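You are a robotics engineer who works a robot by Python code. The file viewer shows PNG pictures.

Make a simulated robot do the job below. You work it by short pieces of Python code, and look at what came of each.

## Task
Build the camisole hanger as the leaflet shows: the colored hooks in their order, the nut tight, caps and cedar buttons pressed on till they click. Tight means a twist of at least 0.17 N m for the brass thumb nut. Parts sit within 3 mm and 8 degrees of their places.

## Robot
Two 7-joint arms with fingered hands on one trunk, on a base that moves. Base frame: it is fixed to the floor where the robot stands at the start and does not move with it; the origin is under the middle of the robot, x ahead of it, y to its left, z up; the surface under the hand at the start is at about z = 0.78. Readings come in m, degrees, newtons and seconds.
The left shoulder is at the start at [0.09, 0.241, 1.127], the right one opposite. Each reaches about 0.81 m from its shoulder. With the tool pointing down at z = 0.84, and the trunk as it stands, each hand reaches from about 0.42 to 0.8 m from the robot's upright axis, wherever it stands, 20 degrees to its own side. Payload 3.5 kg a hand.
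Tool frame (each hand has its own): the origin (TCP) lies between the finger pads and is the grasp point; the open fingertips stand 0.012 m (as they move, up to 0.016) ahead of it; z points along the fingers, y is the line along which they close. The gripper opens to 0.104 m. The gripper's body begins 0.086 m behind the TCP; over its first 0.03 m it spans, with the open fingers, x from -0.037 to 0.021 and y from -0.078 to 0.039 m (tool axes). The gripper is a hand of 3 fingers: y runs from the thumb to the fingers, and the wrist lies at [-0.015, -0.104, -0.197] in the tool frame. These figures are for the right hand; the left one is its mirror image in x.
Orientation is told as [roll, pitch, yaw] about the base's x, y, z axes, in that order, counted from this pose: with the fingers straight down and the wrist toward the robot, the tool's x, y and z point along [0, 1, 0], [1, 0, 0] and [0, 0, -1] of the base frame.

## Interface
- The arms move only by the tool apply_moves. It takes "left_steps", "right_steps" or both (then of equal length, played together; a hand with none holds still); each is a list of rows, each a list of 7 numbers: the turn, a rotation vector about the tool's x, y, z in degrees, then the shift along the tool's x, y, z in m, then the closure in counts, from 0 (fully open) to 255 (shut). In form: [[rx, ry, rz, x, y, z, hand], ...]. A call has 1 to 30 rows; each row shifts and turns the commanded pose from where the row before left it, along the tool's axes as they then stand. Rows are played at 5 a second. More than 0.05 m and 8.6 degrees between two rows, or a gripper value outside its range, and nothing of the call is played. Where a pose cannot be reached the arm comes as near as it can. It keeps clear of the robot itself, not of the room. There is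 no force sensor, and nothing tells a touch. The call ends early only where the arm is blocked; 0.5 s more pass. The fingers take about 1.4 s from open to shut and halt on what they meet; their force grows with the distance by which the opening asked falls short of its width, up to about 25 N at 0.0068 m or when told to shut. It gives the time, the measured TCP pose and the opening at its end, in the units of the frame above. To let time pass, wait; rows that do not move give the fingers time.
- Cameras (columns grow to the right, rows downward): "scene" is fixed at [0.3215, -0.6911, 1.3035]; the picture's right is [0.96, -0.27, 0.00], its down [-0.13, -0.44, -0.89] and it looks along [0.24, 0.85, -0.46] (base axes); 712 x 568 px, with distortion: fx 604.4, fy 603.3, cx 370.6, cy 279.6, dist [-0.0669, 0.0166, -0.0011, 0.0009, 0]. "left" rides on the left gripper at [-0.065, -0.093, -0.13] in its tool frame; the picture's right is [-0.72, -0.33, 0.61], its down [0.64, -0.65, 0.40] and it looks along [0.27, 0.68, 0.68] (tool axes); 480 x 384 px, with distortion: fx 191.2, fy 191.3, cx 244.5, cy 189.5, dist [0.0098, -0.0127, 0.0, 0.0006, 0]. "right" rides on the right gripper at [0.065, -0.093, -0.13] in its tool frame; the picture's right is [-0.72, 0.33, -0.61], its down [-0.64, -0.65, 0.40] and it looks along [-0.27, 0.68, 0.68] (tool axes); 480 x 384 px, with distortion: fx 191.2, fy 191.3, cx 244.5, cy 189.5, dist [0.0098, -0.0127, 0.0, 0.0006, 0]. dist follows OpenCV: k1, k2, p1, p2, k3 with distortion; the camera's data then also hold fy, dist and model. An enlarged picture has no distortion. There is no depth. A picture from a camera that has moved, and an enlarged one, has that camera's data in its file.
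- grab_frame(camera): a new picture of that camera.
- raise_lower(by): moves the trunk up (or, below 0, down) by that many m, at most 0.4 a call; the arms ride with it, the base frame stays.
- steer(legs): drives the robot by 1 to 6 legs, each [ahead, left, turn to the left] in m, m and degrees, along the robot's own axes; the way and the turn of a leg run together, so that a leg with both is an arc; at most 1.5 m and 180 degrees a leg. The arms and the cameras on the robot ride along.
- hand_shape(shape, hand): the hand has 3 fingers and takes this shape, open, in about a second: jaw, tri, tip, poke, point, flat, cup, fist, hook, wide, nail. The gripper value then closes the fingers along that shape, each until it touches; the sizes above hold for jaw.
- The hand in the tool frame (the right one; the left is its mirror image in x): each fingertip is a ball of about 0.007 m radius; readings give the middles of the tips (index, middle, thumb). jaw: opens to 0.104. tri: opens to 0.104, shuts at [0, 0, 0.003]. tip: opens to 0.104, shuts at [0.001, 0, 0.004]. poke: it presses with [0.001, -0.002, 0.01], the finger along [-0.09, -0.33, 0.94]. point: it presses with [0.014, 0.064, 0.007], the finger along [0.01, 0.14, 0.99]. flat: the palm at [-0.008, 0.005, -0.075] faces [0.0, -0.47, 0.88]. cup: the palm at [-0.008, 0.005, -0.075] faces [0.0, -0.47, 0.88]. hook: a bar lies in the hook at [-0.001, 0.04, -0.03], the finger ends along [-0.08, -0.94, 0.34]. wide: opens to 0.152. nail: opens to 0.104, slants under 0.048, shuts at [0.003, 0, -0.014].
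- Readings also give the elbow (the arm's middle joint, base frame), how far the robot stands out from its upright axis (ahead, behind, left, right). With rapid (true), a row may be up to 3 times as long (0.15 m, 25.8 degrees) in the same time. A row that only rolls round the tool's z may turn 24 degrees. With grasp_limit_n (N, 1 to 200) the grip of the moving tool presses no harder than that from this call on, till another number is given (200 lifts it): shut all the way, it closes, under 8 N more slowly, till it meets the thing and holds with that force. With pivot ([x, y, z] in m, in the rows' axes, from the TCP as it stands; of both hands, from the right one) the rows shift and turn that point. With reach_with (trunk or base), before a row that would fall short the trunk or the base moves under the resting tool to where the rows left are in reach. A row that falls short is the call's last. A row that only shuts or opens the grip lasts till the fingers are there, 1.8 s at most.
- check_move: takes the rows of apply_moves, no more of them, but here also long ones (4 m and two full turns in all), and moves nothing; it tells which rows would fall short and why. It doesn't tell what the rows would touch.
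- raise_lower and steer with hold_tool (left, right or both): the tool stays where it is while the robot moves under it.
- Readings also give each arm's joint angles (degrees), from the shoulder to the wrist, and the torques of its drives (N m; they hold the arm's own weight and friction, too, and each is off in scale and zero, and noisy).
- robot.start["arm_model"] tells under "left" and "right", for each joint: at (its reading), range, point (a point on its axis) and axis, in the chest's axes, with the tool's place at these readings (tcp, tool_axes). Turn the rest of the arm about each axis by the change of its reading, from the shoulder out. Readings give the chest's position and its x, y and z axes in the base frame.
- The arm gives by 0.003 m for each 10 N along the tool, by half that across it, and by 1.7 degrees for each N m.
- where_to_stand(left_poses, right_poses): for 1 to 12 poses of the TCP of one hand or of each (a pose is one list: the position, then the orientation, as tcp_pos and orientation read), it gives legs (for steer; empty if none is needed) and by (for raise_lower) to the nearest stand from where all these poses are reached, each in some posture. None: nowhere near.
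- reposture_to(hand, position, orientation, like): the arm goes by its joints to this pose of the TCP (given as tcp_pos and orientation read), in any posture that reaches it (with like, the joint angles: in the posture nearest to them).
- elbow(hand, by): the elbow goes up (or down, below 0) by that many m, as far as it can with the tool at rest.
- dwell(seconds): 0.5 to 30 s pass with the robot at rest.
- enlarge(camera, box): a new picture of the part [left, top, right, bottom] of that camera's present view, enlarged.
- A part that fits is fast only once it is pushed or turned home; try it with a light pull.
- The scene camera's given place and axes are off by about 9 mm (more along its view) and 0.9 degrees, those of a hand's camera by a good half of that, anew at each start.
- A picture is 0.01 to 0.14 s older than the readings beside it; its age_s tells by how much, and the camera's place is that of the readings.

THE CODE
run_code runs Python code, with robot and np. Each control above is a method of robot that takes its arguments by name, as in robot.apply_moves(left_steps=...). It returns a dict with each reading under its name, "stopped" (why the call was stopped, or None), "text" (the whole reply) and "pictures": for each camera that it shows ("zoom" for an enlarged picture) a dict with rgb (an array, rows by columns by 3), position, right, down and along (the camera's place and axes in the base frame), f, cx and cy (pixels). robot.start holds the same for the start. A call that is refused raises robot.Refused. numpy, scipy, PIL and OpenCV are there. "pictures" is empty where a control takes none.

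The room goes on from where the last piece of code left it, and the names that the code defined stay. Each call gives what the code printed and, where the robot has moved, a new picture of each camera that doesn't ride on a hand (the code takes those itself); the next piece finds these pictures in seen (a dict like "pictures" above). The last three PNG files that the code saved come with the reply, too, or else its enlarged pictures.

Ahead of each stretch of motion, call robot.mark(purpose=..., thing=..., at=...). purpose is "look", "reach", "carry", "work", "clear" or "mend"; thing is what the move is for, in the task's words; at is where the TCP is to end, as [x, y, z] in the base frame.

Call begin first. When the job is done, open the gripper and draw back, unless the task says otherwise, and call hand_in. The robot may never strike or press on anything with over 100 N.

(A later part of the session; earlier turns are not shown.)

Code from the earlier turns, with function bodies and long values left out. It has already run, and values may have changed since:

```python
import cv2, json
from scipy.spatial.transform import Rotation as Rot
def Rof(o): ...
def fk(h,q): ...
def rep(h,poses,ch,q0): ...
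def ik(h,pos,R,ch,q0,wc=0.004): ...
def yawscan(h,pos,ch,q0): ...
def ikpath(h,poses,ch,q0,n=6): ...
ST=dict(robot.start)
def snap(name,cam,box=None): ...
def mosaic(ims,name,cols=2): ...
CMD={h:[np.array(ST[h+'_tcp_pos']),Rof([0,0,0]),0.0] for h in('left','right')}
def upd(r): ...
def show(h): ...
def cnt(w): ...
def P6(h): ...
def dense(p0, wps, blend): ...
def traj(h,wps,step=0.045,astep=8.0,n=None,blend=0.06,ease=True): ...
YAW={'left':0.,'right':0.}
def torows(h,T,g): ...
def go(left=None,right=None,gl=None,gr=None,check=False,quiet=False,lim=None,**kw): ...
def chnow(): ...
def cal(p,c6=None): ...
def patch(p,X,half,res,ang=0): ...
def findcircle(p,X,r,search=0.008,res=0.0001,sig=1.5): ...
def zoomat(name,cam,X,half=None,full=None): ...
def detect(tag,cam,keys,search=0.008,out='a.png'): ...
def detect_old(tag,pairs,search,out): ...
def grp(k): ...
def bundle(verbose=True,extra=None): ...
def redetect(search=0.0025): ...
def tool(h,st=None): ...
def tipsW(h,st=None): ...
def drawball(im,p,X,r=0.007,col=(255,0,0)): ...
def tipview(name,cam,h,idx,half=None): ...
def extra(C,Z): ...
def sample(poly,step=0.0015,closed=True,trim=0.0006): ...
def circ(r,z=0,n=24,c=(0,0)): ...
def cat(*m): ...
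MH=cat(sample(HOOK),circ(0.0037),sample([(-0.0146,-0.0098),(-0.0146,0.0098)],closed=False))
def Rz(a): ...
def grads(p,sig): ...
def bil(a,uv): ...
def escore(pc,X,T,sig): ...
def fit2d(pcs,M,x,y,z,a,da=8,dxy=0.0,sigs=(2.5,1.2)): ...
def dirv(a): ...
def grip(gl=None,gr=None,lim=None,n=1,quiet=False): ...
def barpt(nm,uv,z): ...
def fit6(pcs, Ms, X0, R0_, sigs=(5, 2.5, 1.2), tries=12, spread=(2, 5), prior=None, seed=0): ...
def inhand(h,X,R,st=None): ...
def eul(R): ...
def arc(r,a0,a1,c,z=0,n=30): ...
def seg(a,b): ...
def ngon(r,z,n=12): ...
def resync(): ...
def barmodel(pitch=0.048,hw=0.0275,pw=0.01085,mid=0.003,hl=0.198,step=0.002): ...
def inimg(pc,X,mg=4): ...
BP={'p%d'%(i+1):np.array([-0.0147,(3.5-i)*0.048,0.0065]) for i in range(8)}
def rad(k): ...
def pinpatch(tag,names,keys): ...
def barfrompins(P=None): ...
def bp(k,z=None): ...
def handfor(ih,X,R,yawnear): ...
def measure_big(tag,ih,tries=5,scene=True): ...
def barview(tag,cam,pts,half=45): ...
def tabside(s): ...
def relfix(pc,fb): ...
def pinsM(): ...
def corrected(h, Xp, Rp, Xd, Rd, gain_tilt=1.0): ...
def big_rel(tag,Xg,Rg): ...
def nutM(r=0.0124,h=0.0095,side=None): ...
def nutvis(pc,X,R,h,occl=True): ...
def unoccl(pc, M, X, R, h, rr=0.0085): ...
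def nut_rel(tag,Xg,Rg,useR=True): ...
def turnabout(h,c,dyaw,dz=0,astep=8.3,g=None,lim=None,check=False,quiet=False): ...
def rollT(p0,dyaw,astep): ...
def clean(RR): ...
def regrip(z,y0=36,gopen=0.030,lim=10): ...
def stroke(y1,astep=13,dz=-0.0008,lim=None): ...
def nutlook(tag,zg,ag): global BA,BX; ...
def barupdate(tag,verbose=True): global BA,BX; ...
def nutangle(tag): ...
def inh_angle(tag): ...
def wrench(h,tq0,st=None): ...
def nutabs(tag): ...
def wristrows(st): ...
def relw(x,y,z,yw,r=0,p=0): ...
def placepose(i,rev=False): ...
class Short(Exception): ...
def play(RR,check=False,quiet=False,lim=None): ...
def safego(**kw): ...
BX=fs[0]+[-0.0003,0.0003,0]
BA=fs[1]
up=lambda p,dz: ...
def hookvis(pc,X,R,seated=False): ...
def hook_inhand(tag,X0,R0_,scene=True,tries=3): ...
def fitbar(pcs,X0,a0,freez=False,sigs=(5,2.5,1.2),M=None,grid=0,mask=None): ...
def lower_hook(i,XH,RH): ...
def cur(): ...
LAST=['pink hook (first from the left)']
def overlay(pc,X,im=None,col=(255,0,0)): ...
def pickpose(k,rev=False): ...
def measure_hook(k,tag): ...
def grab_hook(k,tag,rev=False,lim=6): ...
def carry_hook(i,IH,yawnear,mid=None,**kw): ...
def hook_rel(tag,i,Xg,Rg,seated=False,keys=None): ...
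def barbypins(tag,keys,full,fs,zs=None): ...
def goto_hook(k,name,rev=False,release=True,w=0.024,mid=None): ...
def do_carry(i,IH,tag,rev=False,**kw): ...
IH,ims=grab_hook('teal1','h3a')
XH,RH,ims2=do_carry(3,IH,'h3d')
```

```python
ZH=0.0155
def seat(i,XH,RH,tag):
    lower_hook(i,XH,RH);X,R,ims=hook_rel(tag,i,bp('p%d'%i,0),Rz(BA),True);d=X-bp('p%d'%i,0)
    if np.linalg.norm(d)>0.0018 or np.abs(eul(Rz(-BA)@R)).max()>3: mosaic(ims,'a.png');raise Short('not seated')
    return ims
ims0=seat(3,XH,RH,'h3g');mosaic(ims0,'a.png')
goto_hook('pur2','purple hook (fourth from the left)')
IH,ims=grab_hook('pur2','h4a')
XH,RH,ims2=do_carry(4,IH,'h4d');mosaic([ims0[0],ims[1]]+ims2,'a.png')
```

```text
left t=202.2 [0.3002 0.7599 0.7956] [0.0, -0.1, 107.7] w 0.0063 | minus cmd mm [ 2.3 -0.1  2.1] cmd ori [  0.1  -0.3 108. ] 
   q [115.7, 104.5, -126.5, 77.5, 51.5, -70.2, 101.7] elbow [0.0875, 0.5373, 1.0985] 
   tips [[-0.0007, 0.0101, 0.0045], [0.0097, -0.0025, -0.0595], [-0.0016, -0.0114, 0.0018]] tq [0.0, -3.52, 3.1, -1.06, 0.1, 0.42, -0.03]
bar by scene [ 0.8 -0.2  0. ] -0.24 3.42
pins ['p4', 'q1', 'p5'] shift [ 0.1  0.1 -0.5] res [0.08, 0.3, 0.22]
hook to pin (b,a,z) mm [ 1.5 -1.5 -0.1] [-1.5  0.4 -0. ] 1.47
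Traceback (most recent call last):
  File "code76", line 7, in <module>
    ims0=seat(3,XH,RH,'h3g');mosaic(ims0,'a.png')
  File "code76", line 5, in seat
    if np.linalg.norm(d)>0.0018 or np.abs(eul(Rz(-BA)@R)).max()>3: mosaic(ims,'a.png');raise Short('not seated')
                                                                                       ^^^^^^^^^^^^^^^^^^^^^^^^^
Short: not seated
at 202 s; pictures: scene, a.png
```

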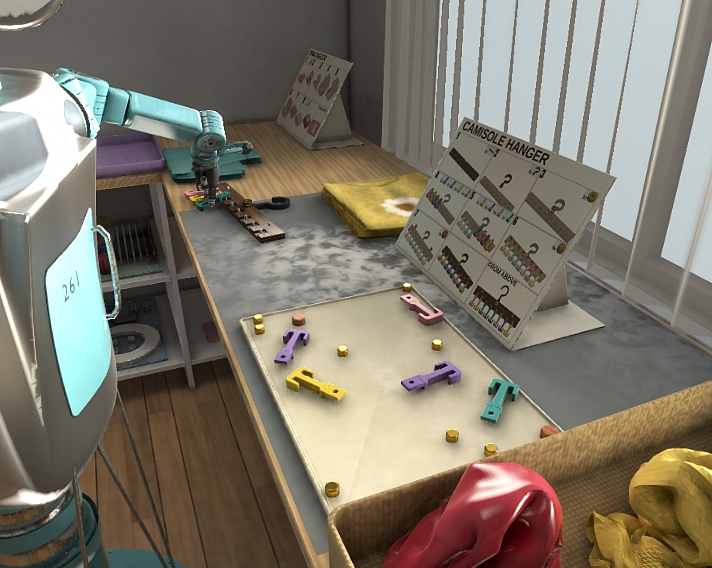

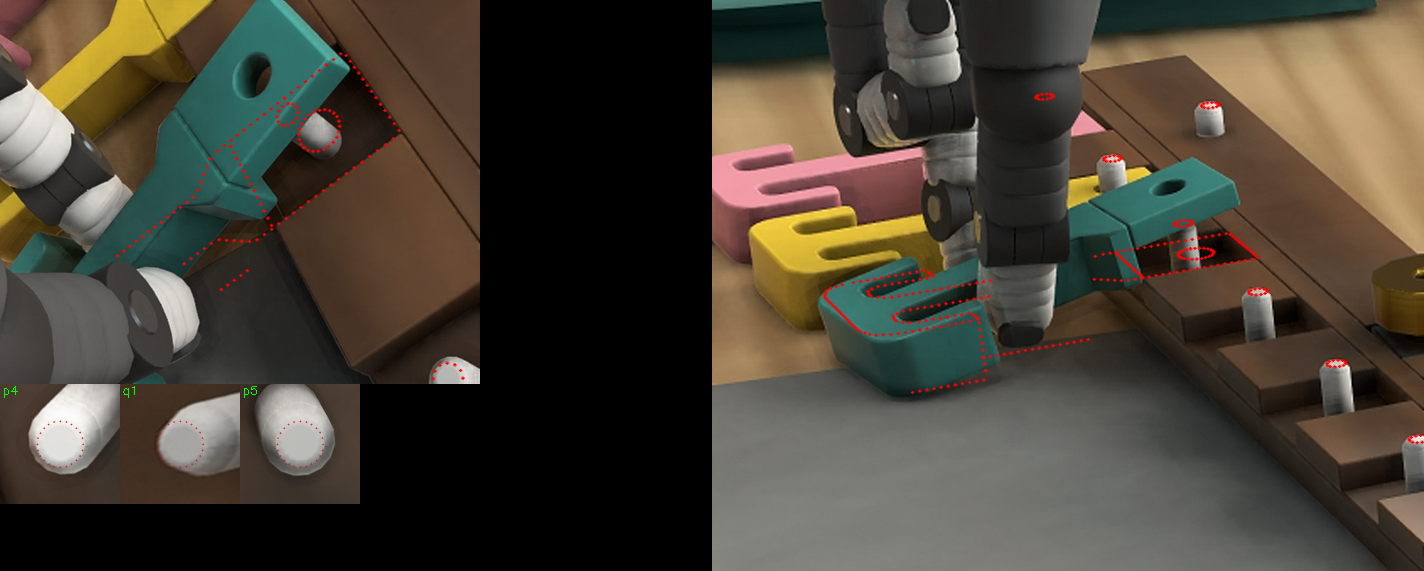

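```python
Rg=Rz(BA)@Rot.from_euler('xyz',[0,-12,0],degrees=True).as_matrix();Xg=bp('p3',0.015)
XH,RH,ims=hook_rel('h3h',3,Xg,Rg);XH,RH,ims=hook_rel('h3h',3,XH,RH);mosaic(ims,'a.png');ih=inhand('left',XH,RH);print(ih[0],eul(ih[1]),RH.T@(tipsW('left')-XH).T)
```

```text
bar by scene [ 0.9 -0.1  0. ] -0.27 3.44
pins ['p4', 'q1', 'p5'] shift [ 0.   0.  -0.5] res [0.06, 0.26, 0.2]
hook to pin (b,a,z) mm [-0.1  5.3 12.9] [  0.7 -10.3   6.9] 3.18
bar by scene [ 0.9 -0.1  0. ] -0.27 3.44
pins ['p4', 'q1', 'p5'] shift [ 0.  -0.  -0.5] res [0.07, 0.26, 0.2]
hook to pin (b,a,z) mm [-0.1  5.3 12.9] [  0.6 -10.2   6.9] 3.14
[-0.0401  0.004  -0.012 ] [-179.5   10.2  175. ] [[-0.041  -0.041  -0.0415]
 [ 0.0094 -0.0017 -0.0121]
 [-0.0094  0.0557 -0.0064]]
at 202 s; pictures: a.png
```

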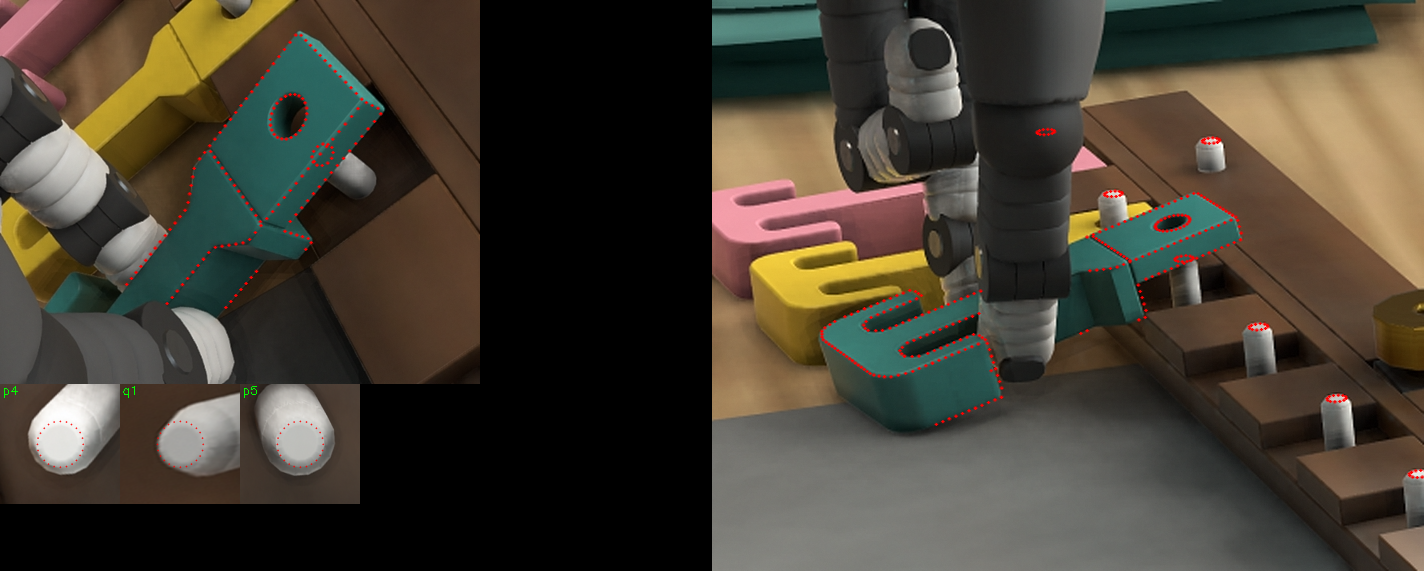

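```python
robot.mark(purpose='mend',thing=LAST[0],at=[float(v) for v in placepose(3)[:3]])
BX=BX+[0.0005,0.0002,0];BA-=0.2
p=cur();off=np.array([0.001,0,0.0015]);CMD['left'][0]=CMD['left'][0]+off
A=corrected('left',XH,RH,bp('p3',0.0175),Rz(BA));CMD['left'][0]=CMD['left'][0]-off
safego(left=[up(p,0.009),up(A,0.003),A],step=0.006,astep=4,blend=0.003)
XH,RH,ims=hook_rel('h3i',3,bp('p3',0.0175),Rz(BA));mosaic(ims,'a.png')
```

```text
left t=204.0 [0.2991 0.7602 0.8062] [10.2, 1.3, 100.7] w 0.0062 | minus cmd mm [ 1.1  0.6 -0.9] cmd ori [ 10.2   1.2 100.9] 
   q [113.7, 100.1, -124.4, 72.5, 56.0, -73.5, 87.3] elbow [0.1098, 0.5381, 1.1069] 
   tips [[-0.0014, 0.009, 0.0045], [0.0097, -0.0025, -0.0595], [-0.0016, -0.0114, 0.0018]] tq [1.72, -3.22, 4.59, -1.78, -0.47, 0.08, 0.01]
bar by scene [ 0.4 -0.3  0. ] -0.07 3.41
pins ['p4', 'q1', 'p5'] shift [ 0.7 -0.4  1.3] res [0.07, 0.07, 0.01]
hook to pin (b,a,z) mm [ 1.4 -3.6 14.2] [-3.3  1.4 -5.2] 3.31
at 204 s; pictures: scene, a.png
```

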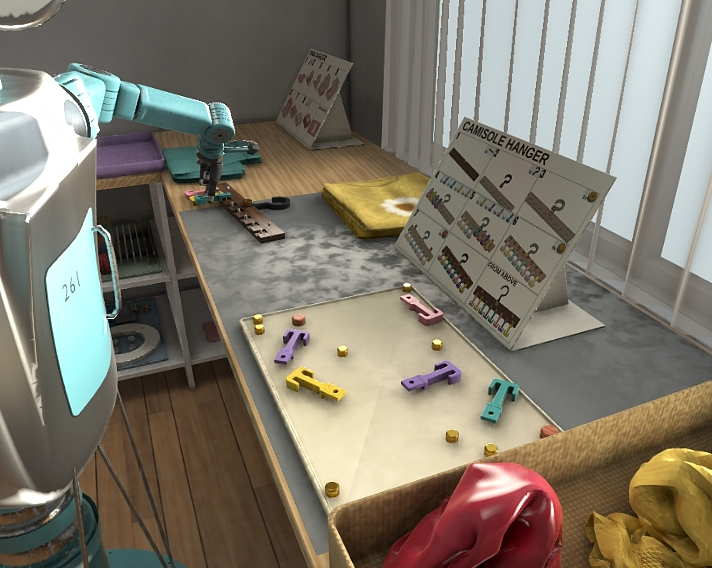

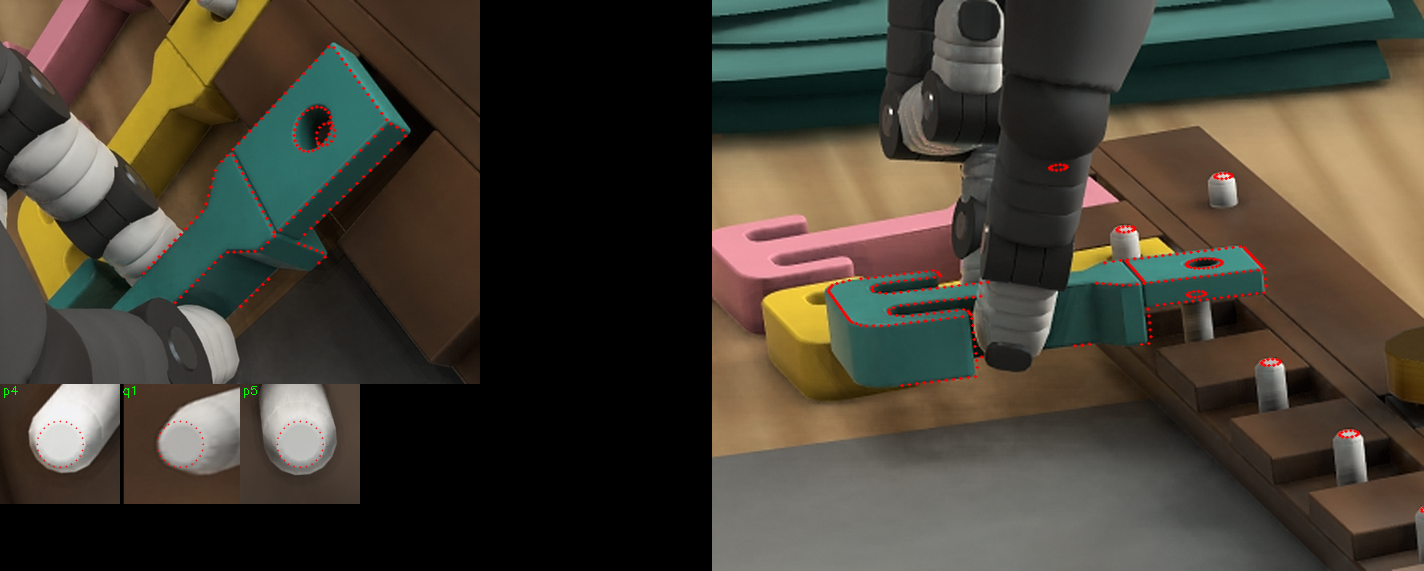

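```python
def align_hook(i,XH,RH,tag,**kw):
    for it,zt_ in enumerate((0.0134,0.0126,0.0122)):
        d=Rz(-BA)@(XH-bp('p%d'%i,0));e=eul(Rz(-BA)@RH)
        if np.hypot(*d[:2])<0.0007 and abs(e[2])<1.3 and np.abs(e[:2]).max()<3.5: return XH,RH,True
        gain=1.0 if it==0 else 0.8;Xd=bp('p%d'%i,zt_);Xd[:2]=XH[:2]+gain*(Xd-XH)[:2]
        Rd=Rz(BA) if (it==0 or np.abs(e).max()>1.3) else RH
        A=corrected('left',XH,RH,Xd,Rd,gain_tilt=1.0 if np.abs(e[:2]).max()>1.5 else 0);p=cur()
        play({'left':torows('left',np.array([p+(A-p)*0.6,A]),None)},quiet=True)
        XH,RH,ims=hook_rel(tag+str(it),i,Xd,Rz(BA),**kw);mosaic(ims,'a.png')
    d=Rz(-BA)@(XH-bp('p%d'%i,0));return XH,RH,np.hypot(*d[:2])<0.0009
def seat(i,XH,RH,tag,stop=-0.0004,**kw):
    XH,RH,ok=align_hook(i,XH,RH,tag,**kw)
    if not ok: raise Short('not aligned')
    p=cur();dz=XH[2]-BX[2]-stop;e=(bp('p%d'%i,0)-XH)*0.5;e[2]=0
    T=[p+np.r_[e,0,0,0]-[0,0,dz*s,0,0,0] for s in(0.1,0.25,0.45,0.68,0.88,1)]
    play({'left':torows('left',np.array(T),None)})
    X,R,ims=hook_rel(tag+'z',i,bp('p%d'%i,max(stop,0)),Rz(BA),True,**kw);d=X-bp('p%d'%i,max(stop,0));mosaic(ims,'a.png')
    if np.linalg.norm(d)>0.0018 or np.abs(eul(Rz(-BA)@R)).max()>3.5: raise Short('not seated')
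    return ims
ims0=seat(3,XH,RH,'h3j',stop=0.0015)
```

```text
bar by scene [ 0.3 -0.4  0. ] -0.03 3.43
pins ['p4', 'q1', 'p5'] shift [0.1 0.5 0.5] res [0.31, 0.3, 0.04]
hook to pin (b,a,z) mm [-0.6 -0.  12.9] [ 0.2  0.  -0.3] 3.45
left t=206.1 [0.2977 0.7599 0.7939] [8.9, -2.1, 105.8] w 0.0062 | minus cmd mm [0.8 0.8 0.1] cmd ori [  8.8  -2.1 106.1] 
   q [110.4, 96.9, -128.3, 71.8, 56.4, -72.1, 98.3] elbow [0.1222, 0.5402, 1.1121] 
   tips [[-0.0014, 0.009, 0.0045], [0.0097, -0.0025, -0.0595], [-0.0016, -0.0114, 0.0018]] tq [2.24, -2.36, 4.33, -1.86, -0.51, -0.07, -0.05]
bar by scene [ 0.3 -0.3  0. ] -0.03 3.53
pins ['p4', 'q1', 'p5'] shift [ 0.5 -1.2  0.8] res [0.2, 0.1, 0.11]
hook to pin (b,a,z) mm [ 0.2 -0.5  1.9] [ 0.  -0.  -0.4] 3.23
at 206 s; pictures: scene, a.png
```

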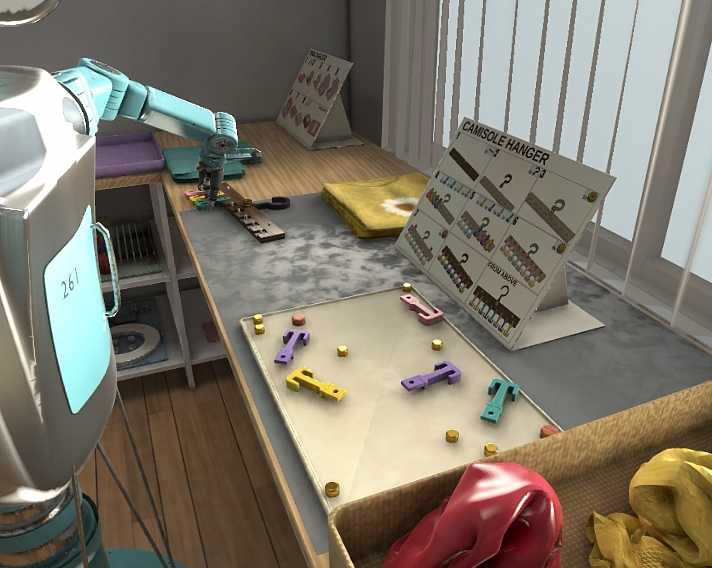

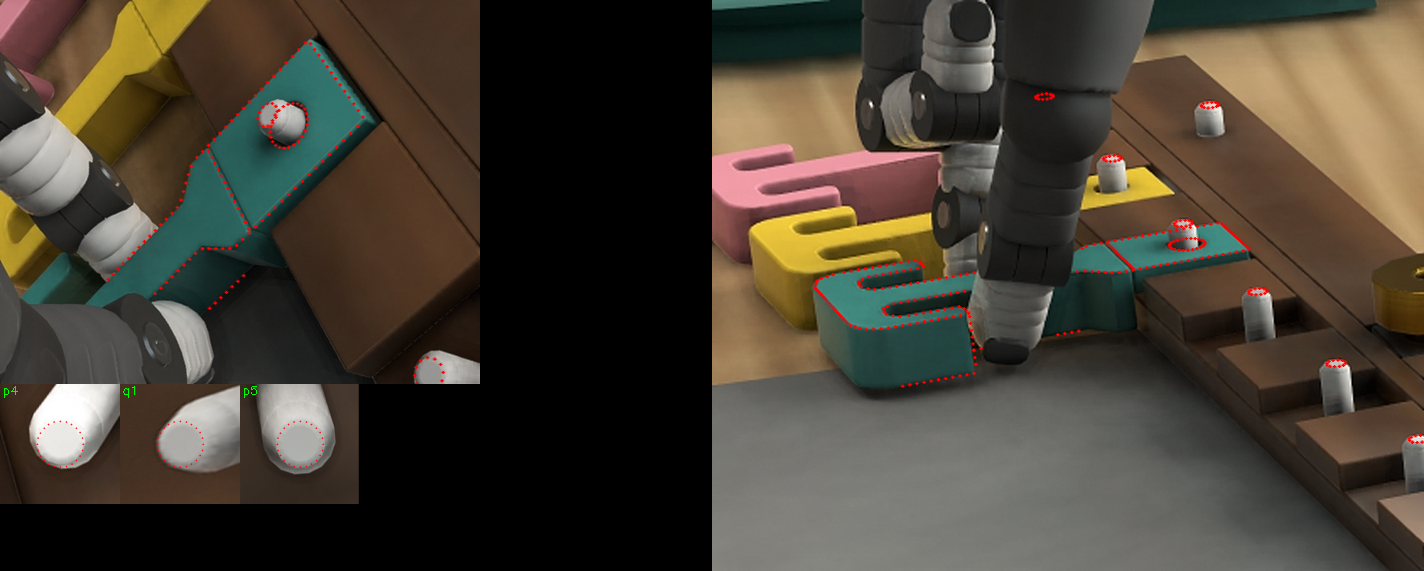

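```python
ZH=0.017
goto_hook('pur2','purple hook (fourth from the left)')
IH,ims=grab_hook('pur2','h4a')
XH,RH,ims2=do_carry(4,IH,'h4d');mosaic(ims+ims2,'a.png')
```

```text
12 rows left hand would fall short: row 9 (row 9: joint 4 at its end (1 is at the shoulder); short by 0.052 m and 10.0 degrees; another posture of the arm reaches the last pose; with reach_with the robot looks for a place from which the rows are in reach)
Traceback (most recent call last):
  File "code80", line 3, in <module>
    goto_hook('pur2','purple hook (fourth from the left)')
    ~~~~~~~~~^^^^^^^^^^^^^^^^^^^^^^^^^^^^^^^^^^^^^^^^^^^^^
  File "code75", line 7, in goto_hook
    if not play({'left':torows('left',np.vstack([T[1:-1:2],T[-1],pk]),None)},check=True,quiet=True): raise Short('no reach')
                                                                                                     ^^^^^^^^^^^^^^^^^^^^^^^
Short: no reach
at 206 s; pictures: scene
```

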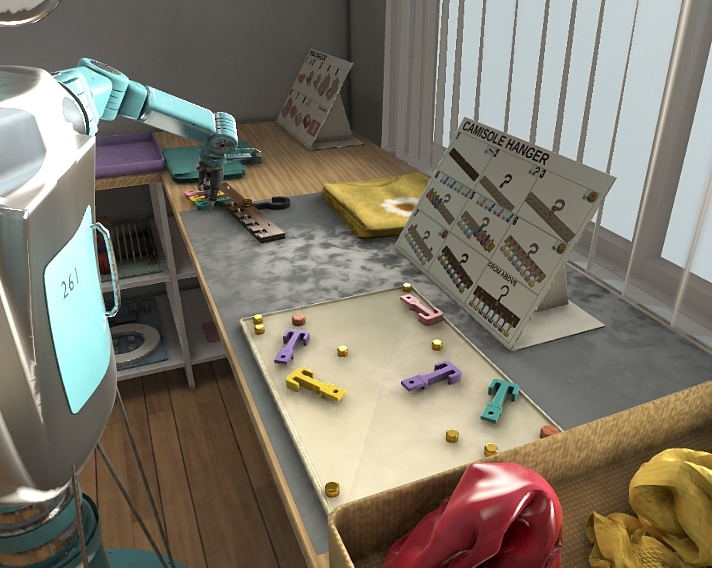

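```python
def path_to(pk,p=None,zc=0.858,zend=0.026,bow=None):
    p=cur() if p is None else p
    f=lambda s:p[5]+(pk[5]-p[5])*s
    if bow is None: bow=[[0.47,0.45],[0.49,0.22]] if min(pk[0],p[0])<0.45 and min(pk[1],p[1])<0.25 and (pk[0]<0.45 if pk[1]<0.3 else p[0]<0.45) else [[0.49,0.42]]
    if p[1]<pk[1]: bow=bow[::-1]
    pts=np.array([p[:2]]+bow+[pk[:2]]);s=np.r_[0,np.cumsum(np.linalg.norm(np.diff(pts,axis=0),axis=1))];s/=s[-1]
    return [[*pts[i],zc,0,0,f(s[i])] for i in range(len(pts))]+[up(pk,zend)]
pk=pickpose('pur2');wp=path_to(pk);print(np.round(wp,3));T=traj('left',wp+[pk],blend=0.03)
play({'left':torows('left',T,None)},check=True)
rep('left',wp[1:]+[pk],chnow(),ST['left_joint angles'])
```

```text
[[  0.297   0.759   0.858   0.      0.    106.08 ]
 [  0.47    0.45    0.858   0.      0.     42.916]
 [  0.49    0.22    0.858   0.      0.      1.751]
 [  0.405   0.081   0.858   0.      0.    -27.269]
 [  0.405   0.081   0.827   0.      0.    -27.269]]
21 rows every row is in reach
[ 0.47   0.45   0.858  0.     0.    42.916] [ 54.  92. -60. 124.  43. -73.  92.] err 0.000 marg 20 [0.16 0.54 1.13]
[0.49  0.22  0.858 0.    0.    1.751] [ 70.  65. -72. 133.  38. -80.  75.] err 0.000 marg 11 [0.27 0.49 1.06]
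[  0.405   0.081   0.858   0.      0.    -27.269] [ 79.  48. -87. 142.  35. -81.  73.] err 0.000 marg 2 [0.33 0.42 1.05]
[  0.405   0.081   0.827   0.      0.    -27.269] [ 71.  48. -86. 140.  28. -80.  70.] err 0.000 marg 4 [0.32 0.42 1.02]
[  0.405   0.081   0.801   0.      0.    -27.269] [ 62.  47. -82. 137.  23. -79.  67.] err 0.000 marg 7 [0.3  0.42 0.99]
at 206 s; pictures: scene
```

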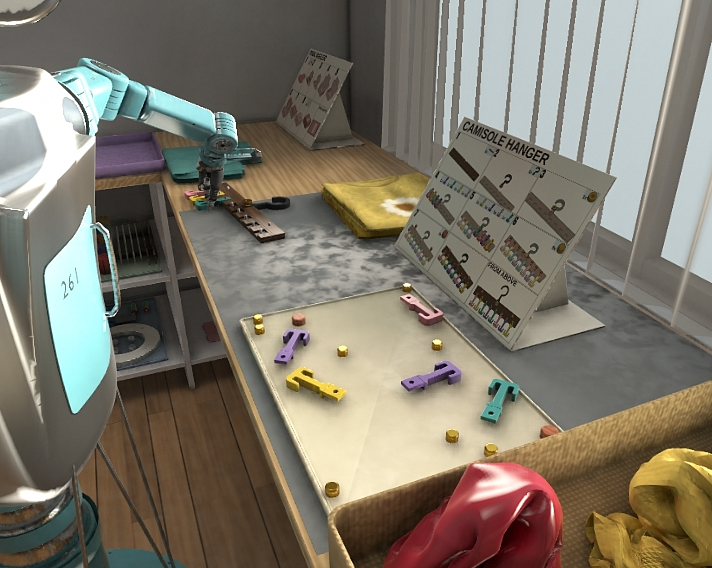

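```python
def goto_hook(k,name,rev=False,release=True,w=0.024,**kw):
    pk=pickpose(k,rev);p=cur();wp=path_to(pk,**kw)
    T=traj('left',wp,blend=0.025);G=np.interp(np.arange(len(T)),[0,4,8],[cnt(0.021),cnt(0.021),cnt(w)])
    TT=np.vstack([T,pk]);TT=TT if len(TT)<=30 else np.vstack([T[1:-1:2],T[-1],pk])
    if not play({'left':torows('left',TT,None)},check=True,quiet=True): raise Short('no reach')
    if release:
        robot.mark(purpose='clear',thing=LAST[0],at=[float(p[0]),float(p[1]),0.855]);grip(gl=cnt(0.021),quiet=True)
    robot.mark(purpose='reach',thing=name,at=[float(v) for v in pk[:3]]);LAST[0]=name
    play({'left':torows('left',T,G)})
def carry_hook(i,IH,yawnear,**kw):
    H=handfor(IH,bp('p%d'%i,ZH),Rz(BA),yawnear);H[3:5]=0;H[:3]=bp('p%d'%i,ZH)-Rof(H[3:])@IH[0]
    kw.setdefault('zc',0.85);safego(left=path_to(H,zend=0,**kw),blend=0.025)
    t=np.array(ST['left_fingertips'])
    if t[0,1]-t[2,1]<0.015: raise Short('nothing in the pinch')
goto_hook('pur2','purple hook (fourth from the left)',zc=0.85,bow=[[0.47,0.45],[0.50,0.2]])
IH,ims=grab_hook('pur2','h4a')
XH,RH,ims2=do_carry(4,IH,'h4d',zc=0.845,bow=[[0.47,0.45],[0.50,0.2]]);mosaic(ims+ims2,'a.png')
```

```text
left t=212.1 [0.4032 0.0806 0.8264] [-0.1, 0.0, -27.8] w 0.0249 | minus cmd mm [-2.1 -0.4 -0.3] cmd ori [  0.    0.  -27.3] 
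   q [98.9, 44.4, -115.0, 140.4, 29.3, -69.7, 88.9] elbow [0.359, 0.4079, 1.1092] 
   tips [[0.0005, 0.019, 0.0036], [0.0088, -0.0034, -0.0471], [0.0001, -0.0198, 0.0037]] tq [9.0, 0.9, 3.91, 0.48, -0.58, 0.23, 0.03]
pur2 hand [ 0.9 -0.7  0. ] -0.0 3.85
aim shift [ 1.5 -0.2]
left t=215.1 [0.4062 0.0808 0.8002] [-0.1, -0.1, -27.7] w 0.0058 | minus cmd mm [-0.6 -0.1 -0.5] cmd ori [  0.    0.  -27.3] 
   q [95.8, 43.3, -117.4, 137.3, 24.4, -68.0, 90.2] elbow [0.3562, 0.4008, 1.0903] 
   tips [[-0.0005, 0.0085, 0.0047], [0.0091, -0.0043, -0.052], [-0.0002, -0.0121, 0.0029]] tq [8.48, 0.56, 4.1, 0.82, -0.5, 0.12, -0.02]
in hand [-43.1  -2.5  -1.7] [ 179.9   -0.1 -178.5] 3.25
left t=219.5 [0.3107 0.7161 0.8084] [0.0, 0.0, 106.7] w 0.0058 | minus cmd mm [ 0.4  1.4 -1.6] cmd ori [  0.   0. 107.] 
   q [105.7, 105.8, -116.6, 89.9, 50.7, -76.0, 108.6] elbow [0.0815, 0.5387, 1.1111] 
   tips [[-0.0005, 0.0085, 0.0047], [0.0088, -0.0016, -0.0577], [-0.0002, -0.0121, 0.0029]] tq [0.82, -0.29, 5.01, -0.69, -0.61, 0.06, 0.03]
bar by scene [ 0.4 -0.2  0. ] -0.05 3.2
pins ['p5', 'p6', 'p3'] shift [-0.1 -0.3  0.2] res [0.02, 0.01, 0.02]
hook to pin (b,a,z) mm [ 1.4  1.3 16.8] [ 1.3 -0.8  0.2] 3.53
at 220 s; pictures: scene, a.png
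```

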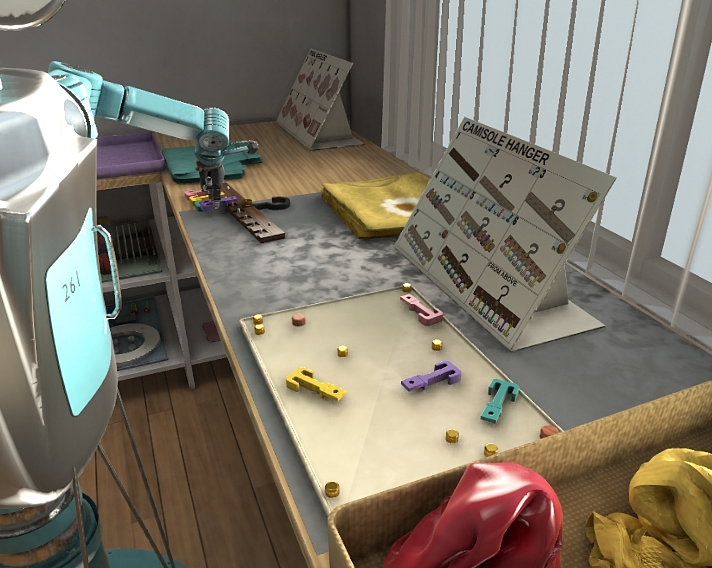

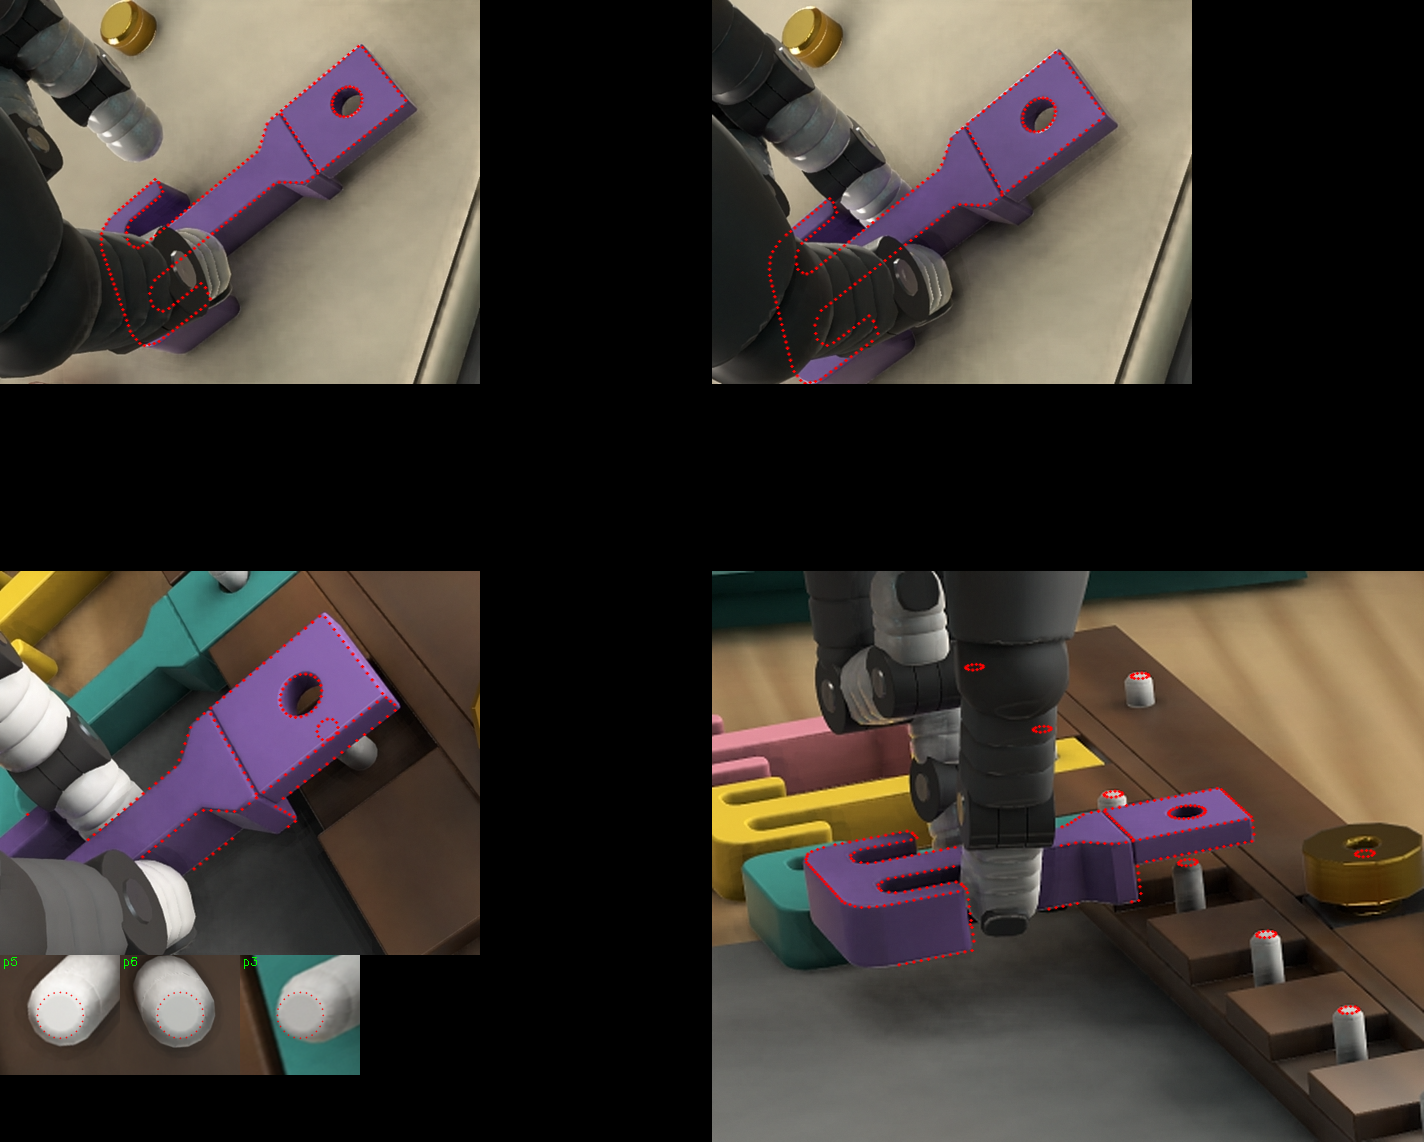

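```python
UG=-0.042
ims0=seat(4,XH,RH,'h4j')
goto_hook('teal2','teal hook (fifth from the left)',bow=[[0.50,0.38]])
IH,ims=grab_hook('teal2','h5a')
XH,RH,ims2=do_carry(5,IH,'h5d',bow=[[0.50,0.36]]);mosaic([ims0[0],ims[1]]+ims2,'a.png')
```

```text
bar by scene [ 0.3 -0.3  0. ] -0.04 3.18
pins ['p5', 'p6', 'p3'] shift [-0.6 -0.6 -0.8] res [0.04, 0.03, 0.03]
hook to pin (b,a,z) mm [ 0.4 -0.3 13.7] [ 1.6 -0.8  0.1] 3.39
left t=221.8 [0.3111 0.716  0.7926] [0.0, 0.0, 106.6] w 0.0059 | minus cmd mm [2.1 2.6 0.2] cmd ori [  0.    0.  106.7] 
   q [104.7, 104.4, -119.4, 88.9, 50.8, -73.1, 111.2] elbow [0.0809, 0.5366, 1.1122] 
   tips [[-0.0005, 0.0085, 0.0047], [0.0088, -0.0016, -0.0577], [-0.0002, -0.0121, 0.0029]] tq [0.82, -0.88, 4.27, -0.93, -0.35, 0.07, 0.03]
bar by scene [ 0.3 -0.3  0. ] -0.03 3.44
pins ['p5', 'p6', 'p3'] shift [ 0.4 -0.6  0.1] res [0.09, 0.05, 0.14]
hook to pin (b,a,z) mm [ 0.7 -0.3  0.8] [ 1.3 -0.8 -0. ] 3.33
left t=228.8 [ 0.652  -0.1196  0.8279] [0.2, 0.0, -42.3] w 0.0245 | minus cmd mm [-2.8  0.3  1.2] cmd ori [  0.    0.  -41.9] 
   q [91.7, -3.6, -96.4, 43.9, 77.7, -43.2, 15.9] elbow [0.4031, 0.1627, 1.079] 
   tips [[-0.0005, 0.019, 0.0033], [0.0092, -0.0027, -0.0469], [0.0005, -0.0208, 0.0029]] tq [15.39, -0.05, 3.69, -0.35, -0.12, 0.73, 0.02]
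teal2 hand [ 1.9 -0.8  0. ] -0.1 3.91
aim shift [ 2.4 -0.6]
left t=231.2 [ 0.6539 -0.1206  0.7995] [0.2, -0.1, -42.2] w 0.0076 | minus cmd mm [-3.3 -0.2 -1.2] cmd ori [  0.    0.  -41.9] 
   q [88.2, -6.2, -95.8, 37.9, 77.7, -40.7, 12.2] elbow [0.3914, 0.1479, 1.0607] 
   tips [[-0.0005, 0.0064, 0.004], [0.0092, -0.0026, -0.0488], [0.0001, -0.0133, 0.002]] tq [14.38, -0.42, 3.23, -0.35, -0.01, 0.55, -0.04]
in hand [-40.9  -4.6  -2.6] [ 179.9    0.2 -178.6] 3.01
left t=236.2 [0.3266 0.6727 0.8074] [0.1, 0.2, 106.7] w 0.0066 | minus cmd mm [ 2.   1.5 -1.7] cmd ori [  0.    0.  106.9] 
   q [93.9, 103.6, -108.0, 98.0, 52.3, -79.1, 117.7] elbow [0.0912, 0.5362, 1.1261] 
   tips [[-0.0005, 0.0064, 0.004], [0.0086, -0.0035, -0.0574], [0.0001, -0.0133, 0.002]] tq [1.42, 2.41, 5.13, -0.67, -0.59, -0.08, 0.02]
bar by scene [ 0.3 -0.4  0. ] -0.02 3.12
pins ['p6', 'p7', 'p4'] shift [-0.2  0.1  0.2] res [0.11, 0.24, 0.35]
hook to pin (b,a,z) mm [ 2.5  2.8 14.9] [-3.6 -0.7 -1. ] 3.44
at 236 s; pictures: scene, a.png
```

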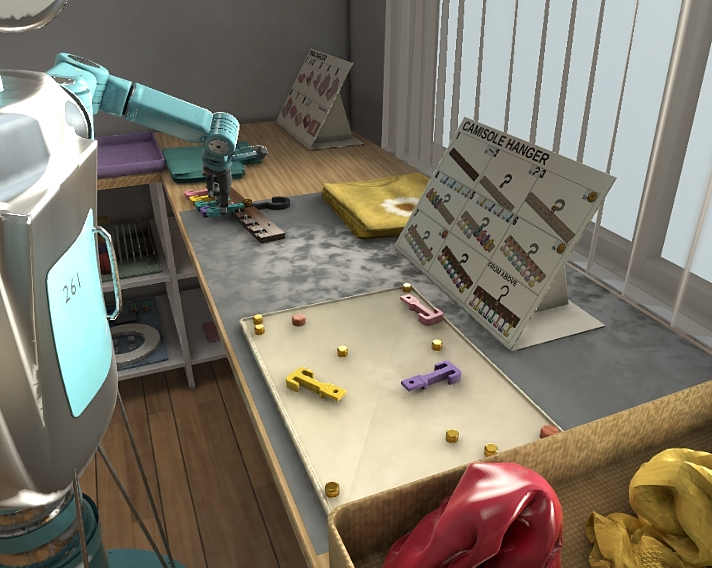

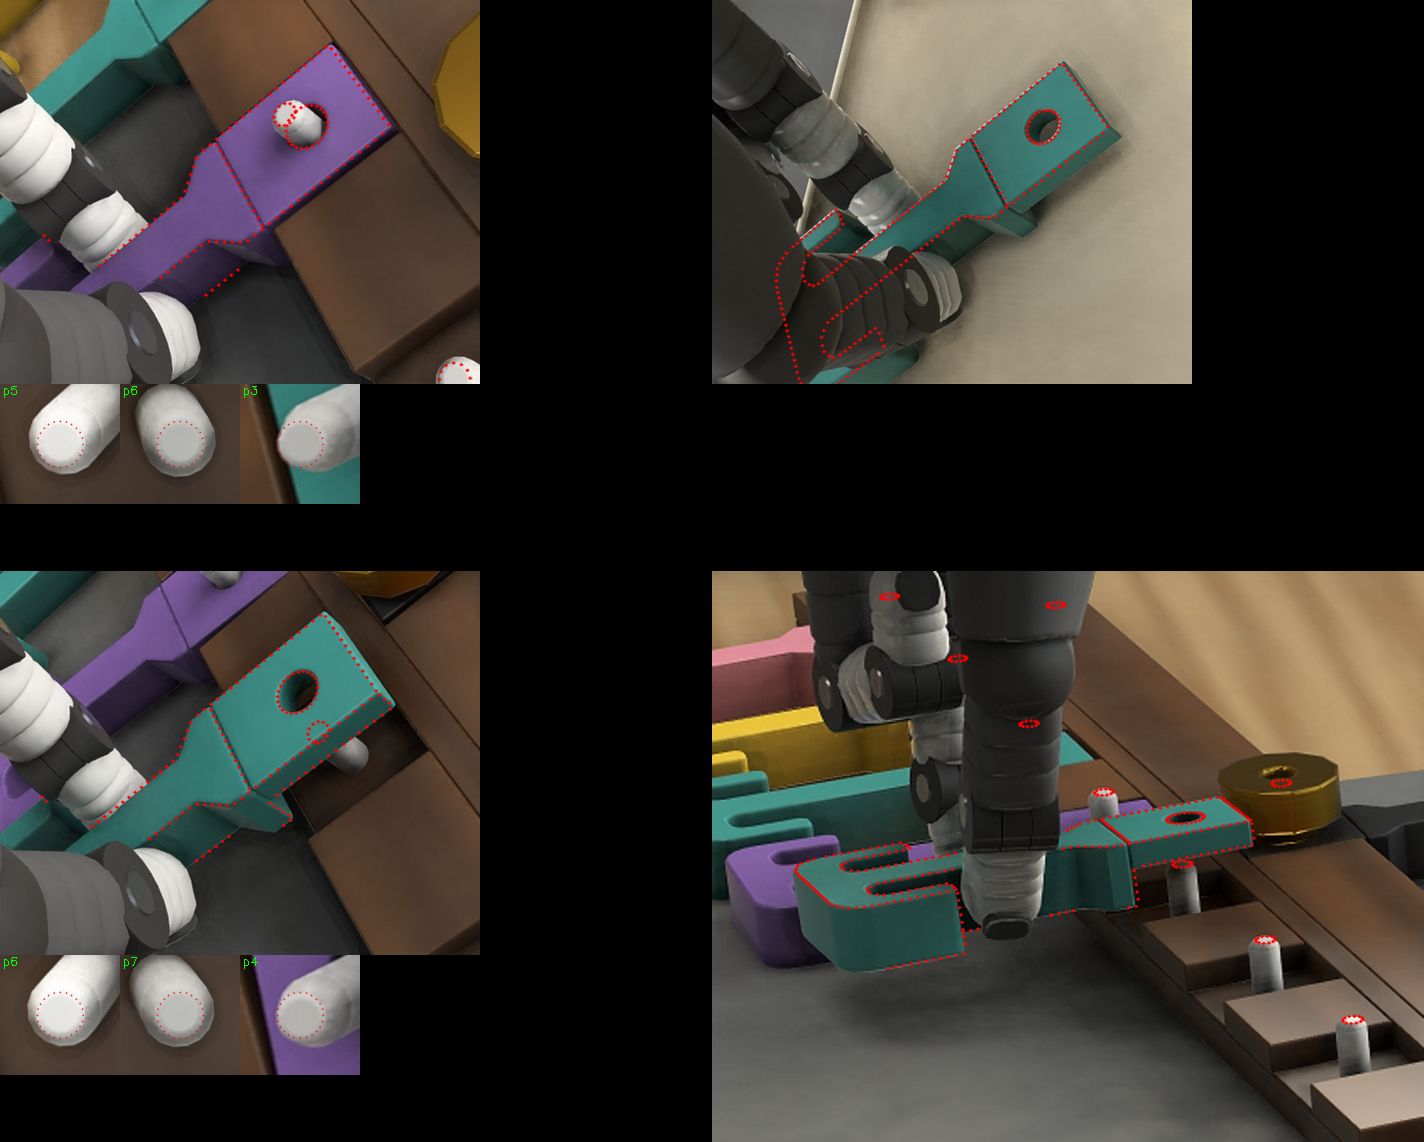

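```python
ims0=seat(5,XH,RH,'h5j',stop=-0.0006)
CMD['left'][0]=CMD['left'][0]+[0.0017,0.0015,-0.0005];CMD['left'][1]=Rz(-0.25)@CMD['left'][1];YAW['left']-=0.25
for rev in(False,True):
    pk=pickpose('pink1',rev);print(pk);T=traj('left',path_to(pk,bow=[[0.5,0.4]])+[pk],blend=0.025,astep=14,step=0.06);play({'left':torows('left',T,None)},check=True)
```

```text
bar by scene [ 0.3 -0.4  0. ] -0.03 3.02
pins ['p6', 'p7', 'p4'] shift [ 1.1 -0.   0.1] res [0.08, 0.09, 0.17]
hook to pin (b,a,z) mm [ 0.8 -1.  14.3] [0.  0.  0.7] 3.51
bar by scene [ 0.3 -0.4  0. ] -0.03 3.11
pins ['p6', 'p7', 'p4'] shift [-0.  -1.5 -0.3] res [0.14, 0.23, 0.37]
hook to pin (b,a,z) mm [ 0.5  0.1 12.8] [ 0.2 -0.1  0.4] 3.48
left t=239.2 [0.3233 0.6687 0.7929] [0.4, -3.5, 107.6] w 0.0066 | minus cmd mm [ 1.2  1.1 -0.1] cmd ori [  0.5  -3.7 107.9] 
   q [91.5, 100.9, -110.3, 98.8, 49.3, -80.1, 124.4] elbow [0.1052, 0.5406, 1.1199] 
   tips [[-0.0005, 0.0064, 0.004], [0.0086, -0.0035, -0.0574], [0.0001, -0.0133, 0.002]] tq [1.49, 2.9, 4.12, -0.87, -0.25, -0.09, -0.01]
bar by scene [-0.  -0.5  0. ] -0.13 3.59
pins ['p6', 'p7', 'p4'] shift [0.1 0.1 0.7] res [0.09, 0.06, 0.14]
hook to pin (b,a,z) mm [-0.4 -0.4 -0.2] [ 0.2 -0.1  0.3] 3.58
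[np.float64(0.6321870681676613), np.float64(0.12562755674708587), np.float64(0.8006964948256038), 0, 0, np.float64(-162.051994208312)]
23 rows left hand would fall short: row 20, 21, 22, 23 (row 20: the arm is stretched; short by 0.022 m and 10.0 degrees; the last pose is in reach with the trunk moved by -0.15 m; with reach_with the robot looks for a place from which the rows are in reach)
[np.float64(0.6321870681676613), np.float64(0.12562755674708587), np.float64(0.8006964948256038), 0, 0, np.float64(17.948005791688047)]
14 rows every row is in reach
at 239 s; pictures: scene, a.png
```

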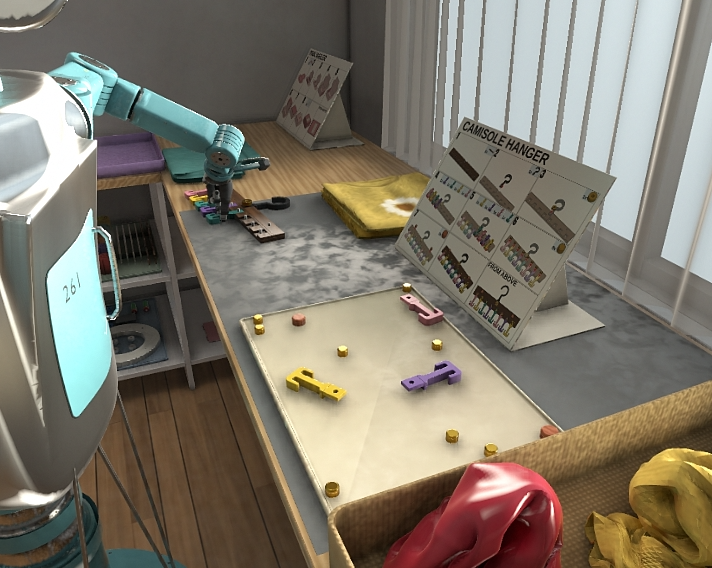

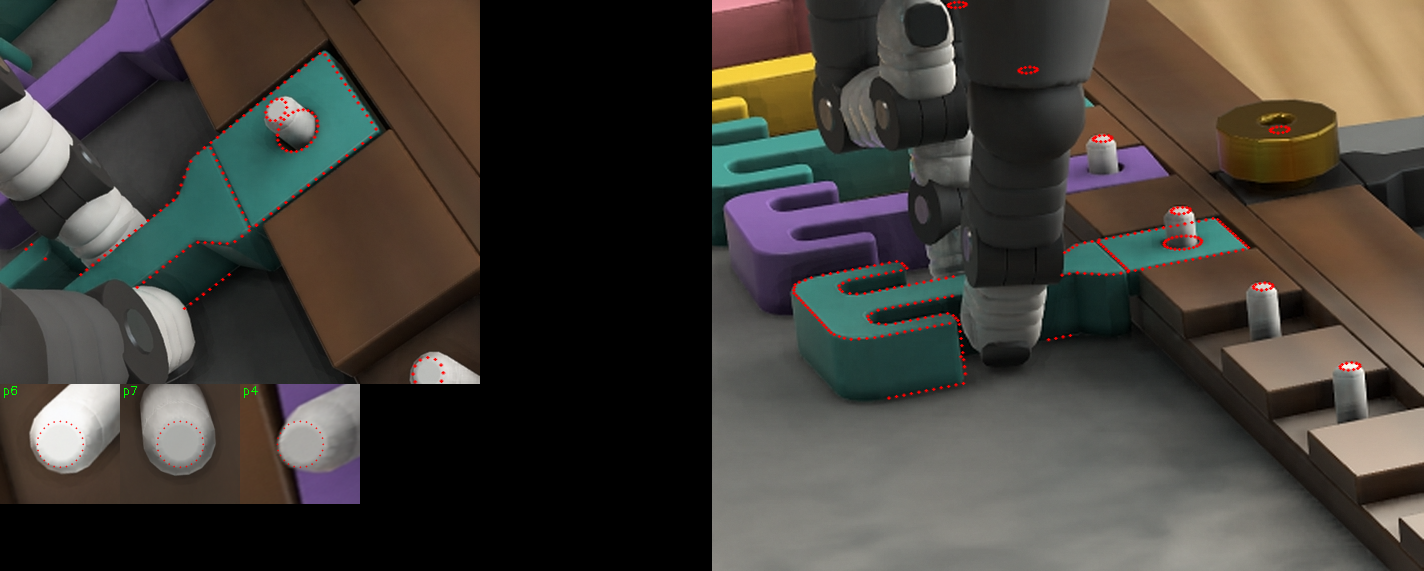

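```python
goto_hook('pink1','pink hook (sixth from the left)',rev=True,bow=[[0.5,0.4]])
IH,ims=grab_hook('pink1','h6a',rev=True)
robot.mark(purpose='carry',thing=LAST[0],at=[float(v) for v in placepose(6,True)[:3]])
ZH=0.018;carry_hook(6,IH,-75,bow=[[0.5,0.38]])
pt,Rt=tool('left');Xg,Rg=pt+Rt@IH[0],Rt@IH[1]
p1=cal(zoomat('h6v','left',pt+[0.01,0.01,0],80));p2=cal(zoomat('h6s','scene',Xg+Rg@[-0.025,0,-0.004],30))
mosaic(ims+[overlay(p,np.vstack([MH[0]@Rg.T+Xg,pinsM()[0]@Rz(BA).T+BX])) for p in(p1,p2)],'a.png')
```

```text
left t=245.0 [0.631  0.1258 0.8267] [0.2, 0.0, 18.0] w 0.0258 | minus cmd mm [-1.2  0.2  0. ] cmd ori [ 0.   0.  17.9] 
   q [95.3, 30.4, -101.4, 90.1, 46.6, -75.1, 93.9] elbow [0.3897, 0.3406, 1.0949] 
   tips [[-0.0001, 0.0189, 0.0043], [0.0095, -0.0047, -0.0474], [0.0002, -0.0192, 0.0027]] tq [13.58, 1.07, 5.43, -0.41, -0.63, 0.15, 0.01]
pink1 hand [ 0.1 -0.3  0. ] 0.0 3.32
aim shift [ 0.6 -0.2]
left t=247.9 [0.6336 0.125  0.8007] [0.1, 0.0, 18.0] w 0.0082 | minus cmd mm [ 0.8 -0.4  0. ] cmd ori [ 0.   0.  17.9] 
   q [92.3, 29.3, -102.0, 87.4, 44.1, -72.9, 94.7] elbow [0.3902, 0.3355, 1.0795] 
   tips [[-0.0009, 0.0094, 0.0043], [0.0076, -0.0032, -0.0508], [0.0006, -0.0108, 0.003]] tq [13.96, 0.32, 5.32, -0.63, -0.52, 0.12, -0.02]
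in hand [41.9 -0.  -1.2] [180.   -0.1   0.6] 2.19
left t=251.8 [0.3363 0.6204 0.8092] [0.0, 0.0, -73.7] w 0.007 | minus cmd mm [-1.4 -0.4 -2.3] cmd ori [  0.    0.  -73.9] 
   q [100.4, 93.5, -120.6, 52.5, 144.0, -83.9, -123.4] elbow [0.1409, 0.5374, 1.1113] 
   tips [[-0.0006, 0.0098, 0.0037], [0.0076, -0.0017, -0.0588], [0.0006, -0.0108, 0.003]] tq [2.32, 0.61, 3.71, -1.84, 0.42, -0.29, -0.05]
at 252 s; pictures: scene, a.png
```

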